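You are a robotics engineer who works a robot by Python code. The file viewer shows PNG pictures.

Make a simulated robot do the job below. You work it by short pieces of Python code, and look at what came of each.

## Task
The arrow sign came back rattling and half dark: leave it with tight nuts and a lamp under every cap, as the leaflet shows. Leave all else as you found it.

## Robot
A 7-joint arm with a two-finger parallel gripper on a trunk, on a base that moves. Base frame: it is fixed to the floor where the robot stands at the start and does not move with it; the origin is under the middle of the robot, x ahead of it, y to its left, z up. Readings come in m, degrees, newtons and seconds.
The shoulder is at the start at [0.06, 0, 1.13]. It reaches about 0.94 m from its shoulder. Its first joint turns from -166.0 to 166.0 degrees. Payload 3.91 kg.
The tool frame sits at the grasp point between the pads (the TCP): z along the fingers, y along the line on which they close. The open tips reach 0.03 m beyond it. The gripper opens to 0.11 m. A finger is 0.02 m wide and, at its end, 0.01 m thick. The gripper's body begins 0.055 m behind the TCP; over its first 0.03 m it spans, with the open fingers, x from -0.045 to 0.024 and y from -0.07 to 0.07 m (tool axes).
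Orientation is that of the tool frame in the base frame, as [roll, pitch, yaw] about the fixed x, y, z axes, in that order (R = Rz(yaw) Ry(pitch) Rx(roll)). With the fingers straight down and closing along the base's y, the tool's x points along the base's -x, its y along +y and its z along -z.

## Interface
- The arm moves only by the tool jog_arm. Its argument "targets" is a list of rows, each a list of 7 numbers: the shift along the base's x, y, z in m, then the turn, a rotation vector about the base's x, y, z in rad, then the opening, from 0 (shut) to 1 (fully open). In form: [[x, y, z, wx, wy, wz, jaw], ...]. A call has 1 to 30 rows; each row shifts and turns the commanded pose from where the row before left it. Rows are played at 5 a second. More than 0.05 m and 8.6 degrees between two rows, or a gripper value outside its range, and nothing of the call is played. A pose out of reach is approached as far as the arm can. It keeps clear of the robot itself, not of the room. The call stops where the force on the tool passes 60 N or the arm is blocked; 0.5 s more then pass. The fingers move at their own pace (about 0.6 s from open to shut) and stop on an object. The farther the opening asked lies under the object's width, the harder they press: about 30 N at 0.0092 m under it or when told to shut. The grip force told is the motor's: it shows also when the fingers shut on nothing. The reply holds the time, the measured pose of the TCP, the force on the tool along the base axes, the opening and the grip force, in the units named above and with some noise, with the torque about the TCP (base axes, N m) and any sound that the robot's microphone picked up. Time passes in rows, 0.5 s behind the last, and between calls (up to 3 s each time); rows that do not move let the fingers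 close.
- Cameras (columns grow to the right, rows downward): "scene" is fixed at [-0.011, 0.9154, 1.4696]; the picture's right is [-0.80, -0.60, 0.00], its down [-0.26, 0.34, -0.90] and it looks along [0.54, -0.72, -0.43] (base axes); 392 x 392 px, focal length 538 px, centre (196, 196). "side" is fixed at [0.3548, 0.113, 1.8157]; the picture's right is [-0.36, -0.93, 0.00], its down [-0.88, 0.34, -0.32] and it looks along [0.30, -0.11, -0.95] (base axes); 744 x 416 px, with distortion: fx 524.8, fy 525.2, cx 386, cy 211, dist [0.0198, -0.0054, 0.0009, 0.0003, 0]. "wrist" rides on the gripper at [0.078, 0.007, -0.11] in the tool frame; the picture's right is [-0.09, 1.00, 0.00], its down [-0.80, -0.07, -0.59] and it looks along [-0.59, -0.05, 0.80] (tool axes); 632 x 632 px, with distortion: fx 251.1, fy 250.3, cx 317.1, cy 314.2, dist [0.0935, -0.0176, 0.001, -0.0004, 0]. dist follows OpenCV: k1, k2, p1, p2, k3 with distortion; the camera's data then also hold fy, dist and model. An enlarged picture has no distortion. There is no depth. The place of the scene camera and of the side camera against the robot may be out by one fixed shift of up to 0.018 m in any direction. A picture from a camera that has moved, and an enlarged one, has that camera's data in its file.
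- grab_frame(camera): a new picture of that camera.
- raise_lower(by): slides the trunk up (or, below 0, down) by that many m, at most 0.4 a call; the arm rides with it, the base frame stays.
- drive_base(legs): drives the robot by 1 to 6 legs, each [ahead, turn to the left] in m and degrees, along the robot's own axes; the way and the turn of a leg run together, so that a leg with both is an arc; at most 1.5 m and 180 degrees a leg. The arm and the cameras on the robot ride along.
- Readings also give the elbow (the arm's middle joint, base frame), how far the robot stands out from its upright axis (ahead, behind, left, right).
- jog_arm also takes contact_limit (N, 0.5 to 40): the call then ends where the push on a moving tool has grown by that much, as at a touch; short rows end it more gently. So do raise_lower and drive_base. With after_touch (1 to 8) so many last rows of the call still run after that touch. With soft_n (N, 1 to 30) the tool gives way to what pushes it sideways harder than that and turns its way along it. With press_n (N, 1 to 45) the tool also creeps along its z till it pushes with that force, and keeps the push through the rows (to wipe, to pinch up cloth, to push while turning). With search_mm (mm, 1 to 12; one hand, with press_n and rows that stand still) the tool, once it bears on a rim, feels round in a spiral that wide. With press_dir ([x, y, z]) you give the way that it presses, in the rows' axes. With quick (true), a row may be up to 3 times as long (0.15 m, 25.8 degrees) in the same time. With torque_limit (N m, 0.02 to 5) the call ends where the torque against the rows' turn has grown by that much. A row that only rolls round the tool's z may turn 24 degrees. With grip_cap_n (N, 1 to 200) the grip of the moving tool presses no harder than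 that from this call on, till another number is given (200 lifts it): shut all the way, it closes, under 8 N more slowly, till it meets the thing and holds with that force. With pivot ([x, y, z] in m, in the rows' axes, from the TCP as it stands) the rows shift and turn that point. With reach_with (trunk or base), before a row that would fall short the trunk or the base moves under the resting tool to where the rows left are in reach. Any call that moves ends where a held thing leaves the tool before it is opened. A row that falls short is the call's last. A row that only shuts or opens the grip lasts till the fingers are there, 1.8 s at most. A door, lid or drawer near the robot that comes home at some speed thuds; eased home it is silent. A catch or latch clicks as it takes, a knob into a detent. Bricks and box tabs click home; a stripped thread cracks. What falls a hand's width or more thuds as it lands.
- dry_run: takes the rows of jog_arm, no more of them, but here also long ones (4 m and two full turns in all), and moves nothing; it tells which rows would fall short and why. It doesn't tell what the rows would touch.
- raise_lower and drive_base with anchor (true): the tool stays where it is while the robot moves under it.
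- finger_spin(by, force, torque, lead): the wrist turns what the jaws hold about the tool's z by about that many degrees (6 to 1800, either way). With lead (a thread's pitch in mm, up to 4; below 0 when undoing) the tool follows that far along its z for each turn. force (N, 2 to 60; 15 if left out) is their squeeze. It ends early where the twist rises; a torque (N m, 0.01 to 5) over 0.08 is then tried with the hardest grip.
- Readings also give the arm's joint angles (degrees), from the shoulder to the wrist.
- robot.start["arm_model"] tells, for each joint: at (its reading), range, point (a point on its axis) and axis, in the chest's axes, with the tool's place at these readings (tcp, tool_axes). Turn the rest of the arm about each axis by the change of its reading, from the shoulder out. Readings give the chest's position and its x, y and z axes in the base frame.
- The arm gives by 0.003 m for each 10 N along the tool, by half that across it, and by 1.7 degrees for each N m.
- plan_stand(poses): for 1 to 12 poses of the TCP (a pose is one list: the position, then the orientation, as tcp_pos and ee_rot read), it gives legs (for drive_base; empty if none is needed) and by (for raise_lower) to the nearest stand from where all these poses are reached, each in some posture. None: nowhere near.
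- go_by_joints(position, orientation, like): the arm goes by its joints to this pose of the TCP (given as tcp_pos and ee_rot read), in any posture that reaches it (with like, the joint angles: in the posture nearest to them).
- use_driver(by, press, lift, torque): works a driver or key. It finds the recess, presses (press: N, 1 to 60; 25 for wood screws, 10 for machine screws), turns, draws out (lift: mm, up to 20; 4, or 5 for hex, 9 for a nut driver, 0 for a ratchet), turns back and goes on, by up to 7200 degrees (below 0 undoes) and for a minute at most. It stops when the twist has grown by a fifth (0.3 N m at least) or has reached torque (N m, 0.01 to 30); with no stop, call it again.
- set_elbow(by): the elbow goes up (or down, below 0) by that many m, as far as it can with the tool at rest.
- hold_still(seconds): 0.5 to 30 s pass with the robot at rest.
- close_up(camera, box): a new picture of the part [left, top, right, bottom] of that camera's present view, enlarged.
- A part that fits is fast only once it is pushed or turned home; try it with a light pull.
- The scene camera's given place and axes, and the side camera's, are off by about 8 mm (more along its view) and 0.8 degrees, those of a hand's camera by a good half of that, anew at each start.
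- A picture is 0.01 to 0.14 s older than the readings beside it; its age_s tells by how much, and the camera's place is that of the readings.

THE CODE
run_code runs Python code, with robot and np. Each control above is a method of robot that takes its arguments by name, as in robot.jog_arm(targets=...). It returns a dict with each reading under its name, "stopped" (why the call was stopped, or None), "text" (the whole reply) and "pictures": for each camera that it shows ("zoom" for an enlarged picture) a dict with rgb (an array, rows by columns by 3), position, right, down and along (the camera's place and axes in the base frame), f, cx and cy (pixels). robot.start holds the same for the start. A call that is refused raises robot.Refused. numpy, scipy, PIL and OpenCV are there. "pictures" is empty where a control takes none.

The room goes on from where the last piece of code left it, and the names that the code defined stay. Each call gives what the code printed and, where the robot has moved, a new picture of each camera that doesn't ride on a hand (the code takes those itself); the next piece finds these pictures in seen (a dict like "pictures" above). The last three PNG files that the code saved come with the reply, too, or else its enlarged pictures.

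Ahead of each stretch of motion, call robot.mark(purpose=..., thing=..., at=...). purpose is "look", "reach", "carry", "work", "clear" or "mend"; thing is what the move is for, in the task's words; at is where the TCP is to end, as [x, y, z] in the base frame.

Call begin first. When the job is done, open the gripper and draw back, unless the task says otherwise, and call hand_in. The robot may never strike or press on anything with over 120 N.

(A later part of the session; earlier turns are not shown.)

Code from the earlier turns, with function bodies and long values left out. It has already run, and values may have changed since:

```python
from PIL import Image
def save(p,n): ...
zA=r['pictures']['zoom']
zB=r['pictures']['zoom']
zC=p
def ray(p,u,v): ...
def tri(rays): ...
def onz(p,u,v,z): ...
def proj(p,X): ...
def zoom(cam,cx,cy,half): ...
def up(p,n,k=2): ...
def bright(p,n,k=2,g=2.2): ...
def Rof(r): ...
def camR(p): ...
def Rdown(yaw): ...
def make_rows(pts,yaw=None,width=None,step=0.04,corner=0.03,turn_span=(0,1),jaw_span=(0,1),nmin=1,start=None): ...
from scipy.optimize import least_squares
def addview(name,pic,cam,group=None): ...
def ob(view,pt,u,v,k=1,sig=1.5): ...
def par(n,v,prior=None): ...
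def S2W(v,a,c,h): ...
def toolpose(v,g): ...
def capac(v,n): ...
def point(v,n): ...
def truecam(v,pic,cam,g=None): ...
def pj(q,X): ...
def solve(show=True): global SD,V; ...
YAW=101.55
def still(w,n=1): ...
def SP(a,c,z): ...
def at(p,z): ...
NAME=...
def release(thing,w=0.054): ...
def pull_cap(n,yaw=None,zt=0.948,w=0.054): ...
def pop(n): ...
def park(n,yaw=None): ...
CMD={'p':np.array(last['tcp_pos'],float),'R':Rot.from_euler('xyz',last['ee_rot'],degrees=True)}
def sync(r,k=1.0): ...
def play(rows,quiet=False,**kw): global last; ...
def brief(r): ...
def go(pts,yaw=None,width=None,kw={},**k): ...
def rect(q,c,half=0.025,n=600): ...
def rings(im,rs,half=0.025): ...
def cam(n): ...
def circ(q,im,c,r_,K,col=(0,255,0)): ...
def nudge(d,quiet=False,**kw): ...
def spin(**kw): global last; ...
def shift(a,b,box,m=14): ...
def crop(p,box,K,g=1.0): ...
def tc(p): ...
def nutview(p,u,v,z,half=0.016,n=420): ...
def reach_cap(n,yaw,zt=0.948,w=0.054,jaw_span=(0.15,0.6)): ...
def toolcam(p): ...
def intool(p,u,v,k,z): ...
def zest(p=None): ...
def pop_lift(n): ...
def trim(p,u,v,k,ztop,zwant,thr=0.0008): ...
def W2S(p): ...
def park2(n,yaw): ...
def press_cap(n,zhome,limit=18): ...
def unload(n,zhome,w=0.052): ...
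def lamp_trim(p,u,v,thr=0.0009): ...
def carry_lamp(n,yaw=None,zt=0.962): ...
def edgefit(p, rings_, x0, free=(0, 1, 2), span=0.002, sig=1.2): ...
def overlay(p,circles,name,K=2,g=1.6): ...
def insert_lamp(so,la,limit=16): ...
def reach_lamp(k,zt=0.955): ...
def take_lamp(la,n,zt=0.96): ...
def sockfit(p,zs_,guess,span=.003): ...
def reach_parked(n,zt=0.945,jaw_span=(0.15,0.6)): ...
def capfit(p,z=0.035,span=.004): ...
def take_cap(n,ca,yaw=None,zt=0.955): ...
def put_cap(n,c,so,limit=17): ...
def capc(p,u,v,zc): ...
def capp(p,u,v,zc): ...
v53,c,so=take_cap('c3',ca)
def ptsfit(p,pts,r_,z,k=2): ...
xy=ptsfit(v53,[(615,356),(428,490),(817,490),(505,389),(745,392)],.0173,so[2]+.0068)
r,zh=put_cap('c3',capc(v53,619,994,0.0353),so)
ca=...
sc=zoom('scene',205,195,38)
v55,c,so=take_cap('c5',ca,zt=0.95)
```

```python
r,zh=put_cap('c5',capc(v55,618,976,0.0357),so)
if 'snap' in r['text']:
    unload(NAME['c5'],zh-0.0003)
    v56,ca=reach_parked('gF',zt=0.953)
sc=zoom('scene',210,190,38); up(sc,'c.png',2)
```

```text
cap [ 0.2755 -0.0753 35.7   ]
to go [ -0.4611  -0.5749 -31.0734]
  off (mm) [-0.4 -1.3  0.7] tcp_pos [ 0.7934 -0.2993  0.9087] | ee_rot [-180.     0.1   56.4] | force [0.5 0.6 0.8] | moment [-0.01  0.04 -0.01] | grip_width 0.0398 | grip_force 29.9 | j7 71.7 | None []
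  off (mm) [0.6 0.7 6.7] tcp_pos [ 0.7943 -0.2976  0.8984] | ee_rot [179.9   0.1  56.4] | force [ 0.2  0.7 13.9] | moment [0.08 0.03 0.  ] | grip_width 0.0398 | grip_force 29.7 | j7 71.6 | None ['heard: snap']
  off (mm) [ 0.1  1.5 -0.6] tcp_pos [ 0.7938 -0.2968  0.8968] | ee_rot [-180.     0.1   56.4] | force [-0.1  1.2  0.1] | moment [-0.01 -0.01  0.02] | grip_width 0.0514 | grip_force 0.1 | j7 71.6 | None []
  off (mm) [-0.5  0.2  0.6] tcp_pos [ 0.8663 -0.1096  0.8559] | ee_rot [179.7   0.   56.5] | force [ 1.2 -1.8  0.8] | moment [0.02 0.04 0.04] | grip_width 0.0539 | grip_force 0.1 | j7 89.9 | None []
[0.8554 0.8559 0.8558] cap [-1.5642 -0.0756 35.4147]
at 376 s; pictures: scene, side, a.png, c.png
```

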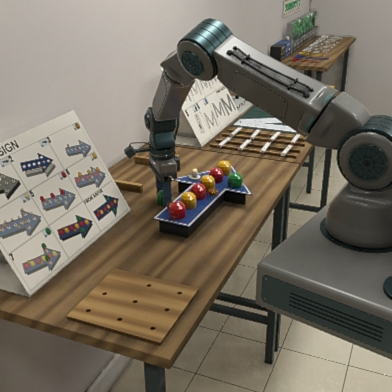

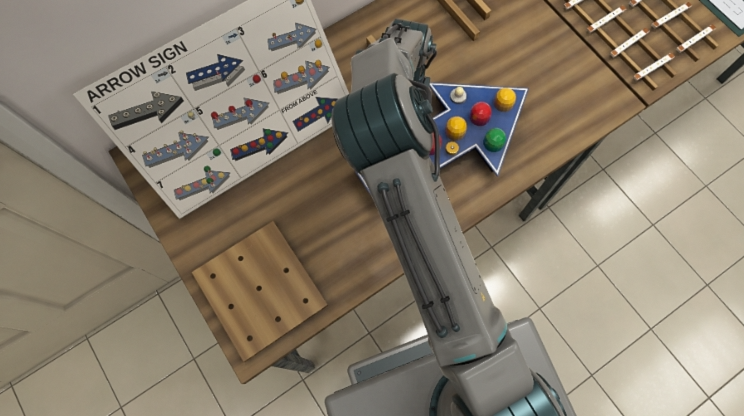

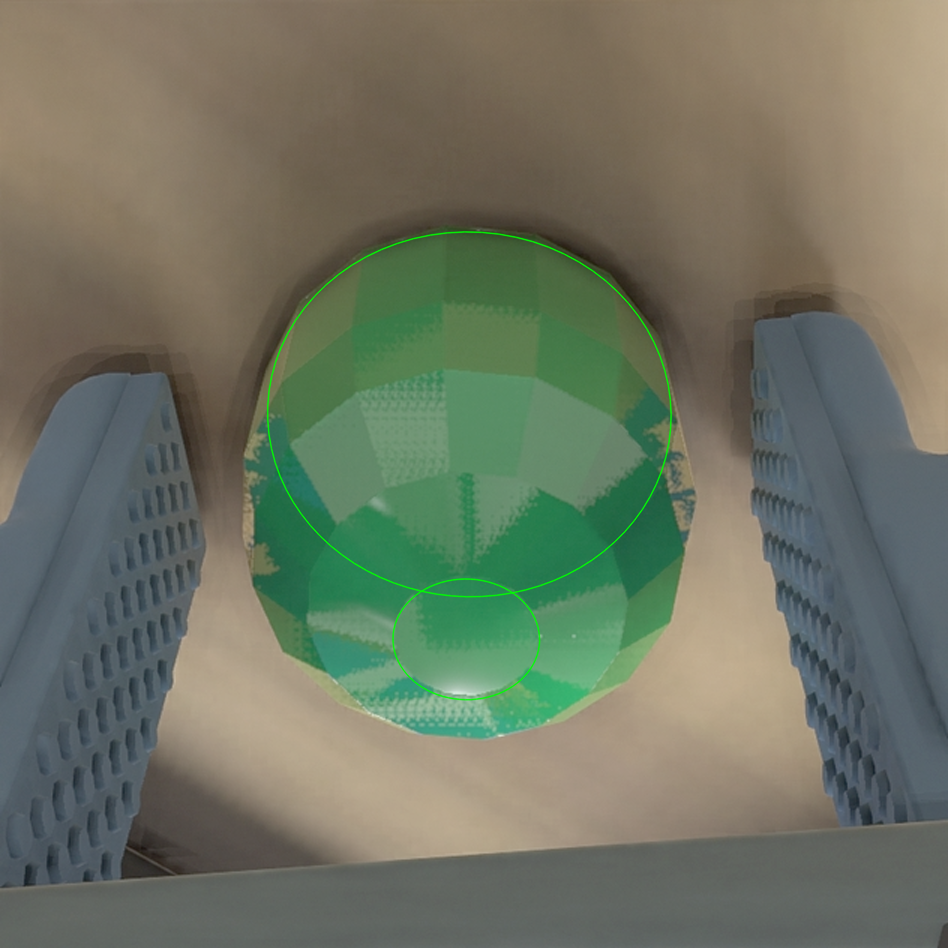

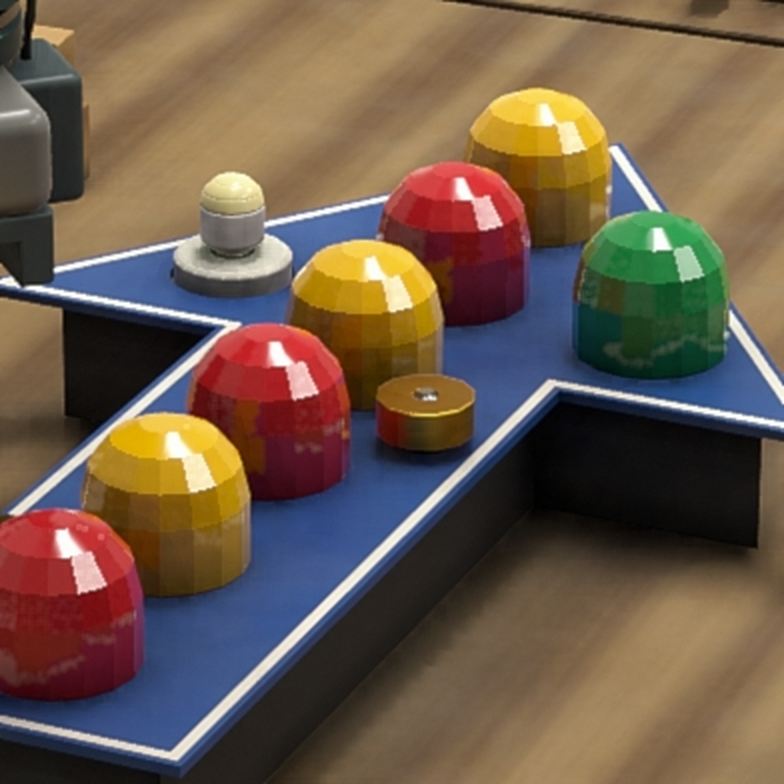

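```python
v57,c,so=take_cap('gF',ca+[0.0003,0,0],zt=0.95)
```

```text
off (mm) [ 1.   1.1 -0.3] tcp_pos [ 0.8669 -0.1097  0.8551] | ee_rot [179.7   0.   56.5] | force [-0.3  0.2 -0.2] | moment [-0.01  0.01  0.02] | grip_width 0.0396 | grip_force 30.8 | j7 89.7 | None []
  off (mm) [ 1.5  0.7 -0.2] tcp_pos [ 0.843  -0.2161  0.9279] | ee_rot [179.8   0.   56.5] | force [-0.3  0.2  0. ] | moment [-0.03 -0.03 -0.02] | grip_width 0.0396 | grip_force 29.8 | j7 81.8 | None []
[0.9281 0.9279 0.9291] cap [-0.9221 -0.076  35.4147] socket [-3.1373 -0.4981 58.8745]
at 379 s; pictures: scene, side, a.png, c.png
```

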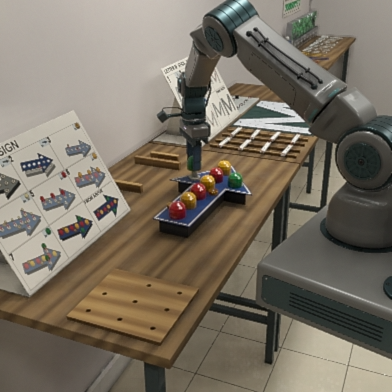

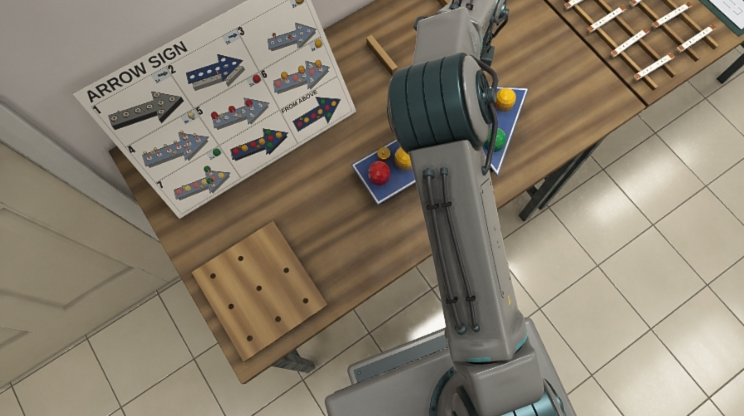

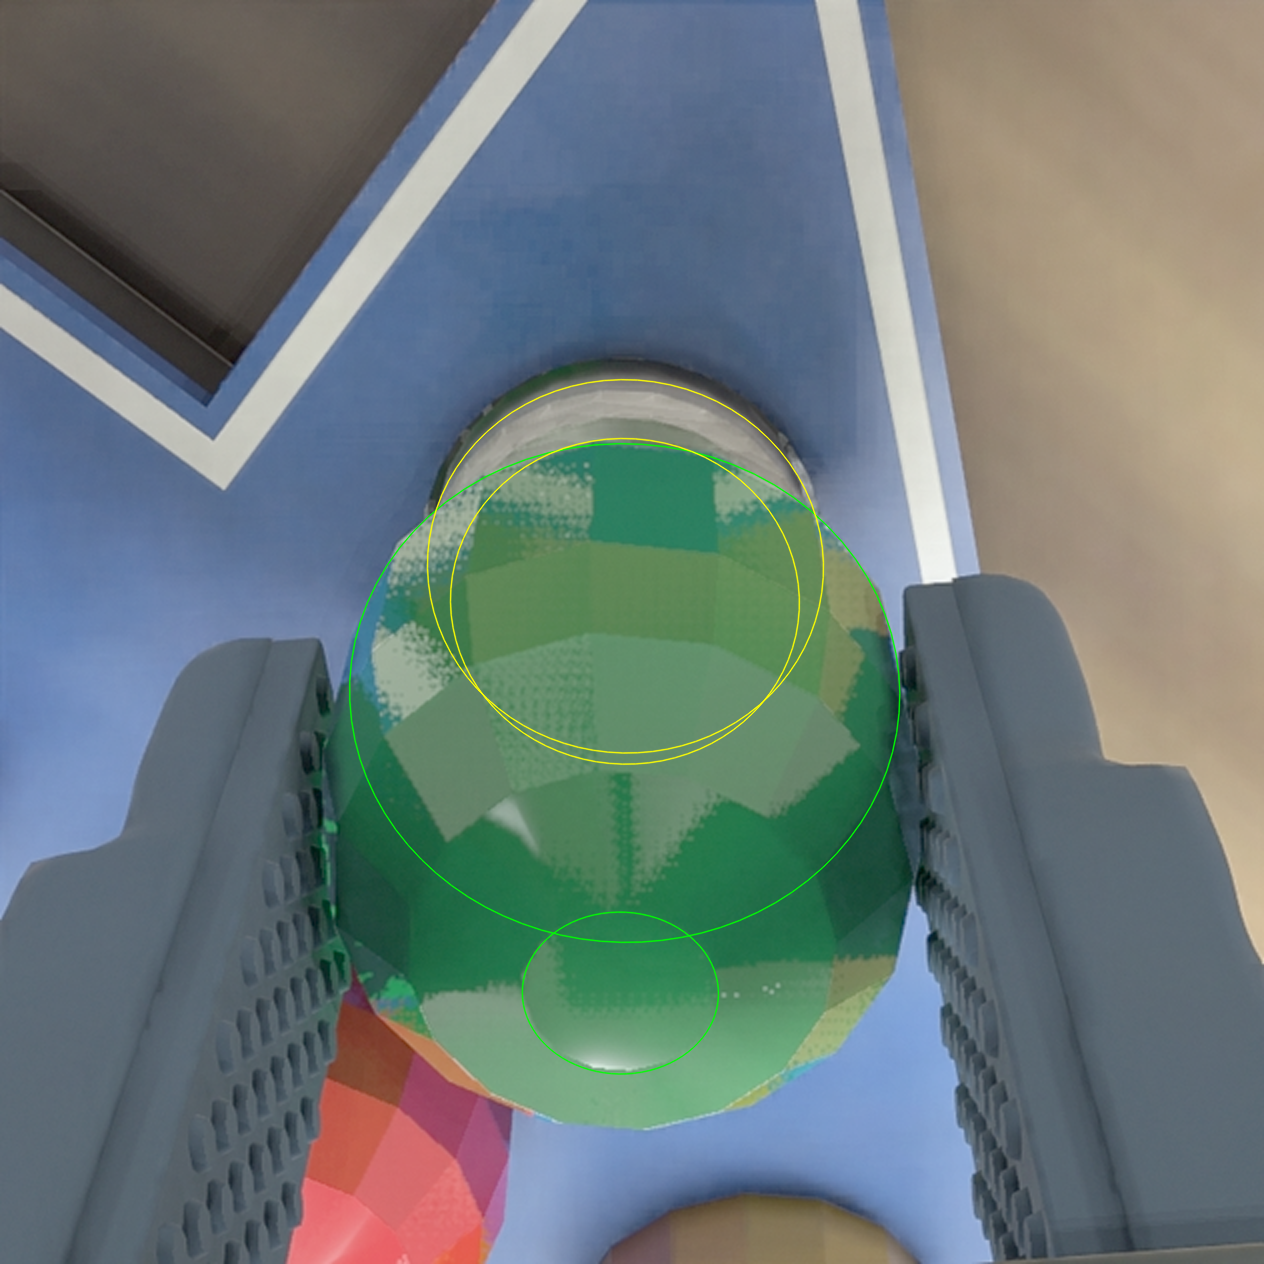

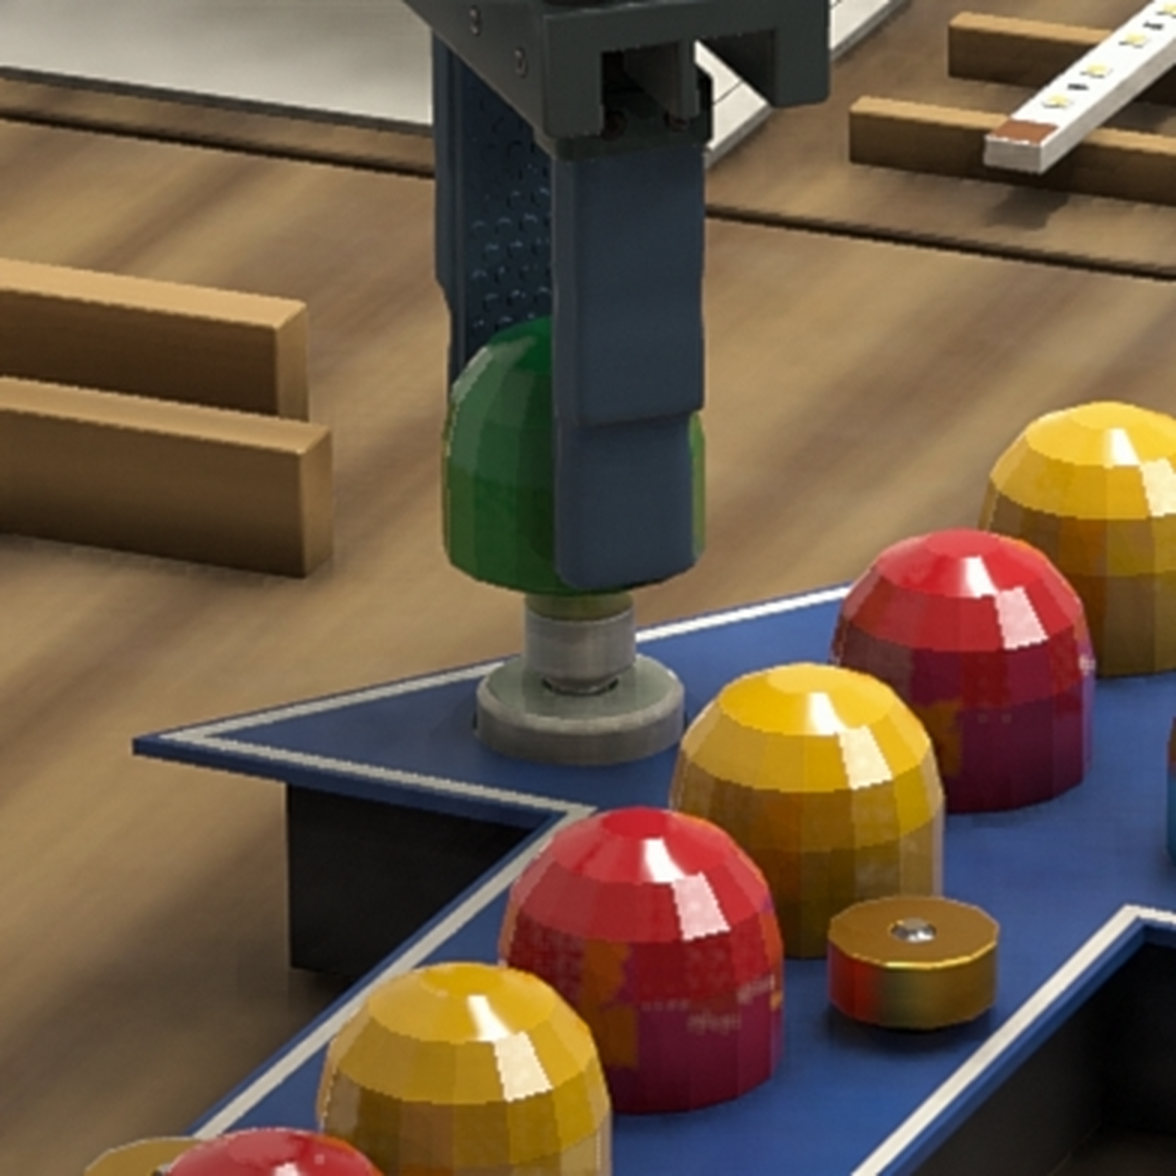

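```python
xy=ptsfit(v57,[(620,358),(488,408),(786,440),(432,488),(700,373)],.0173,so[2]+.0068); so=np.array([*xy,so[2]]); print(so*1000)
r,zh=put_cap('gF',capc(v57,620,991,0.0354),so)
if 'snap' in r['text']:
    unload(NAME['gF'],zh-0.0003)
    END=[0.56,-0.24,1.04]
    robot.mark(purpose='clear',thing='arrow sign',at=END)
    go([at(CMD['p'],0.99),END],YAW,0.11,corner=0.04,step=0.042,turn_span=(0.25,0.95),jaw_span=(0.25,0.8))
    fA=robot.close_up(camera='side',box=[350,125,474,195])['pictures']['zoom']
    fB=robot.close_up(camera='side',box=[415,78,545,162])['pictures']['zoom']
    fC=robot.close_up(camera='scene',box=[152,165,222,235])['pictures']['zoom']
    fD=robot.close_up(camera='scene',box=[165,148,255,238])['pictures']['zoom']
    Image.fromarray(np.vstack([np.hstack([zA['rgb'],fA['rgb']]),np.hstack([zB['rgb'],fB['rgb']])])).save('a.png')
    Image.fromarray(np.hstack([zC['rgb'],fC['rgb']])).resize((1568,784),Image.LANCZOS).save('b.png'); up(fD,'c.png',2.5)
```

```text
res [ 0.0005 -0.0857  0.0048  0.0782  0.0366]
[-1.3819 -0.5077 58.8745]
cap [-0.634  -0.0455 35.4   ]
to go [ -1.0803  -0.3808 -30.2776]
  off (mm) [-0.2 -1.5  0.5] tcp_pos [ 0.8405 -0.2186  0.9088] | ee_rot [179.8   0.   56.6] | force [-0.2  1.   0.8] | moment [-0.04  0.   -0.04] | grip_width 0.0396 | grip_force 30.2 | j7 80.3 | None []
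  off (mm) [0.7 0.9 5.5] tcp_pos [ 0.8414 -0.2165  0.8974] | ee_rot [179.7   0.   56.5] | force [-1.1  0.4 11. ] | moment [0.05 0.14 0.  ] | grip_width 0.0396 | grip_force 30.5 | j7 80.3 | None ['heard: snap']
  off (mm) [0.6 0.3 0.5] tcp_pos [ 0.8413 -0.2171  0.8981] | ee_rot [-179.8    0.    56.6] | force [-0.5 -0.6  1. ] | moment [ 0.03 -0.01 -0.04] | grip_width 0.0519 | grip_force 0.1 | j7 80.4 | None []
  off (mm) [ 1.6 -0.8 -0.2] tcp_pos [ 0.5616 -0.2408  1.0398] | ee_rot [-179.8    0.1  101.3] | force [ 0.2  0.5 -0.1] | moment [ 0.    0.03 -0.01] | grip_width 0.1099 | grip_force 0.1 | j7 26.9 | None []
at 385 s; pictures: scene, side, a.png, b.png, c.png
```

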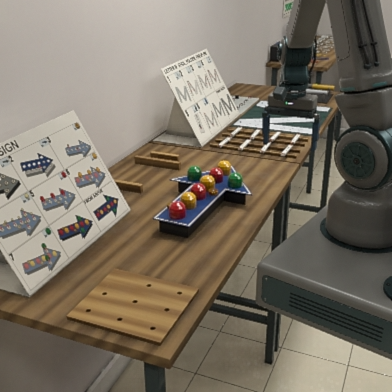

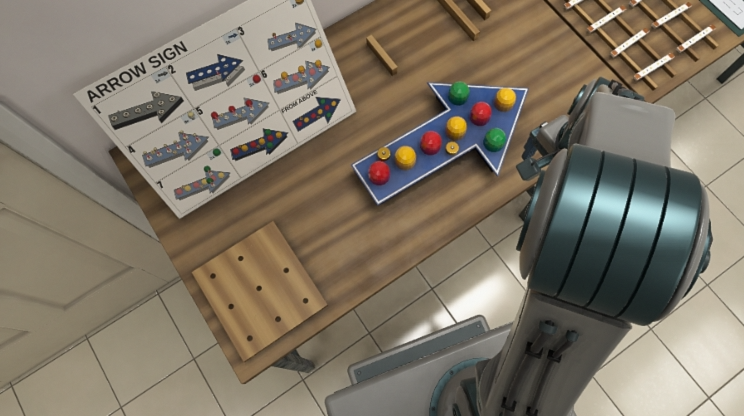

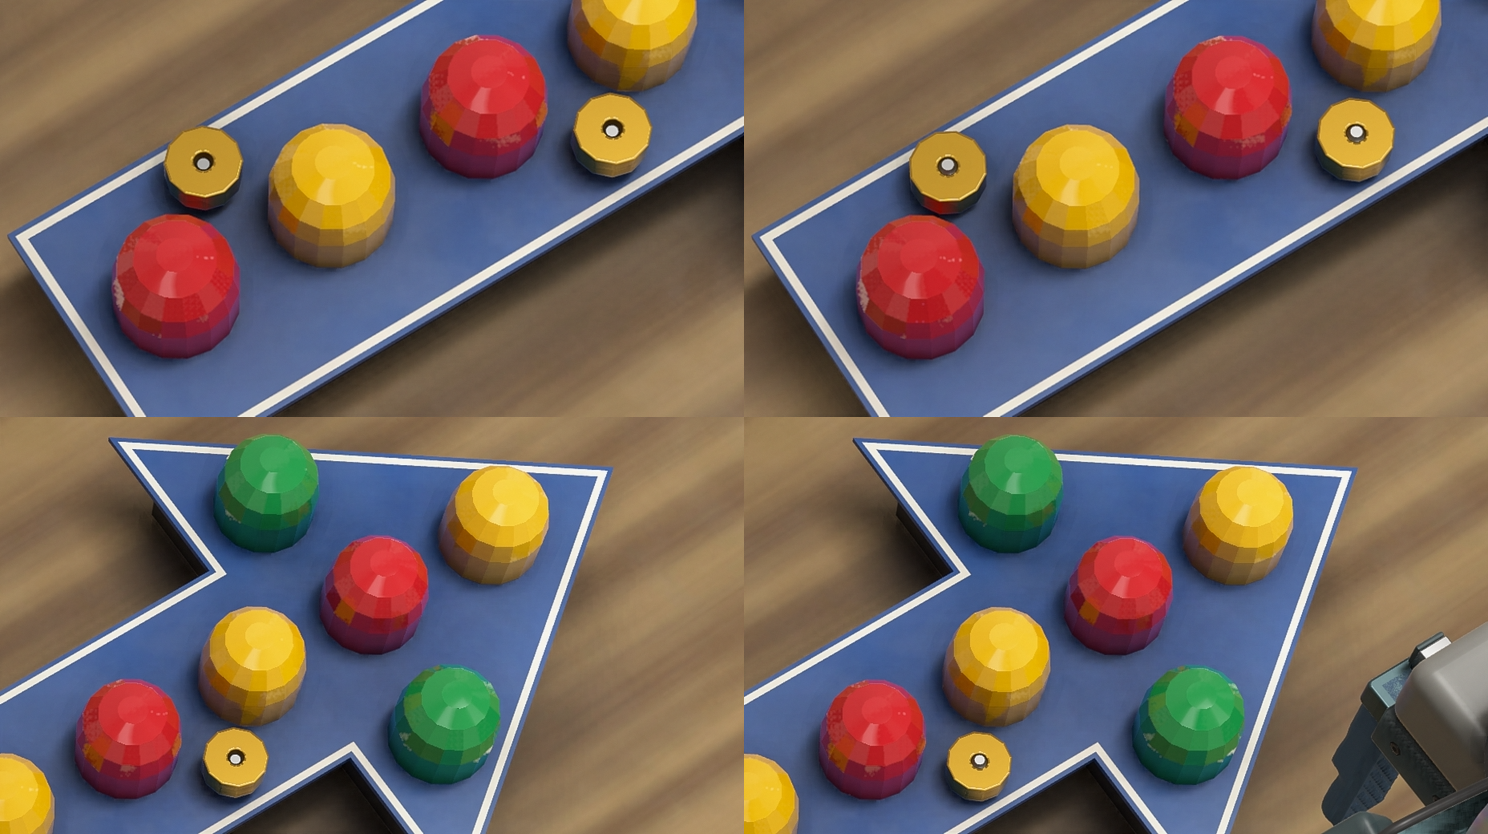

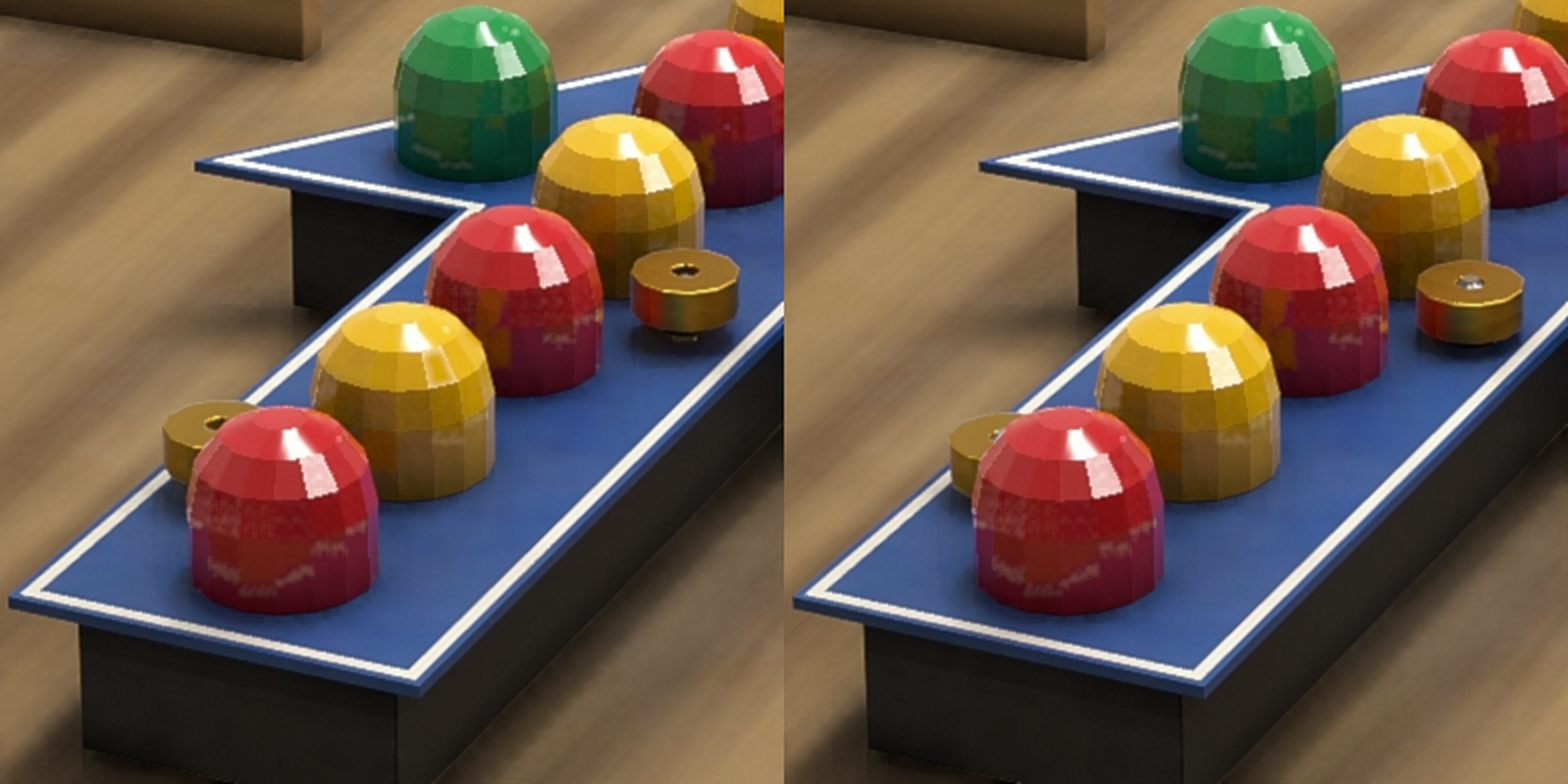

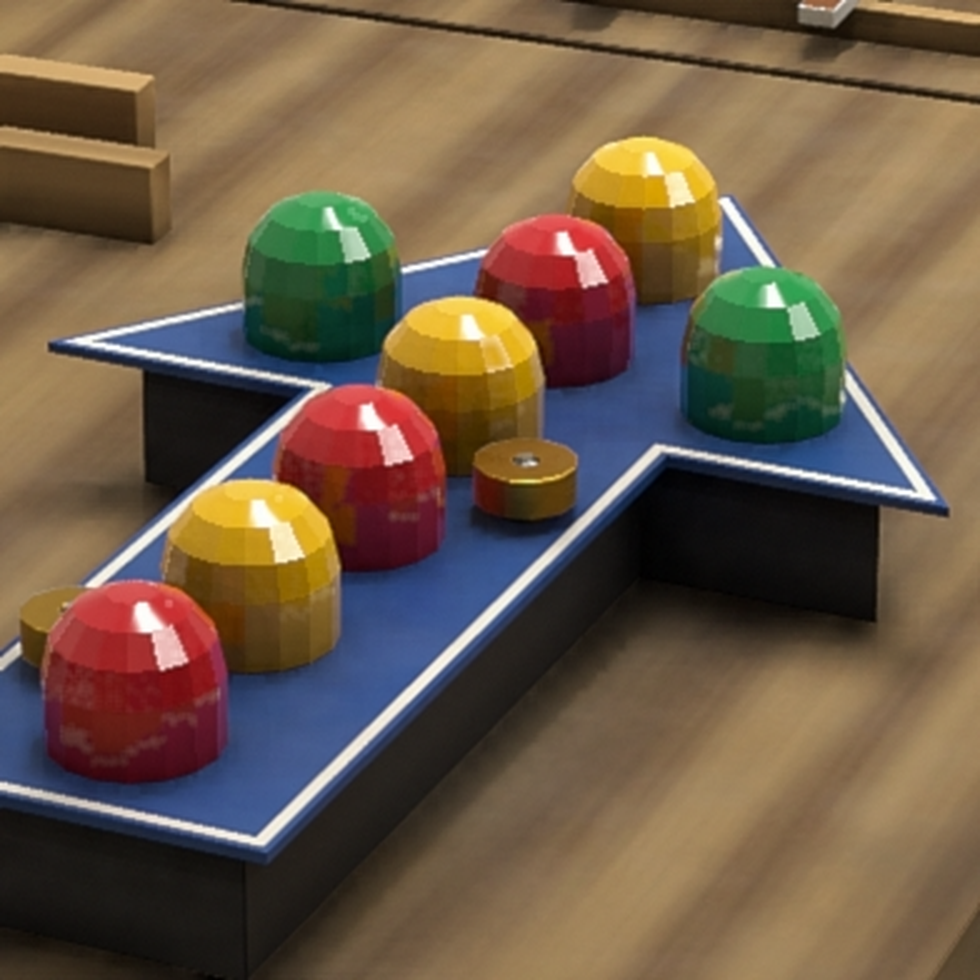

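Request:
hand_in()

```text
Handed in.
```

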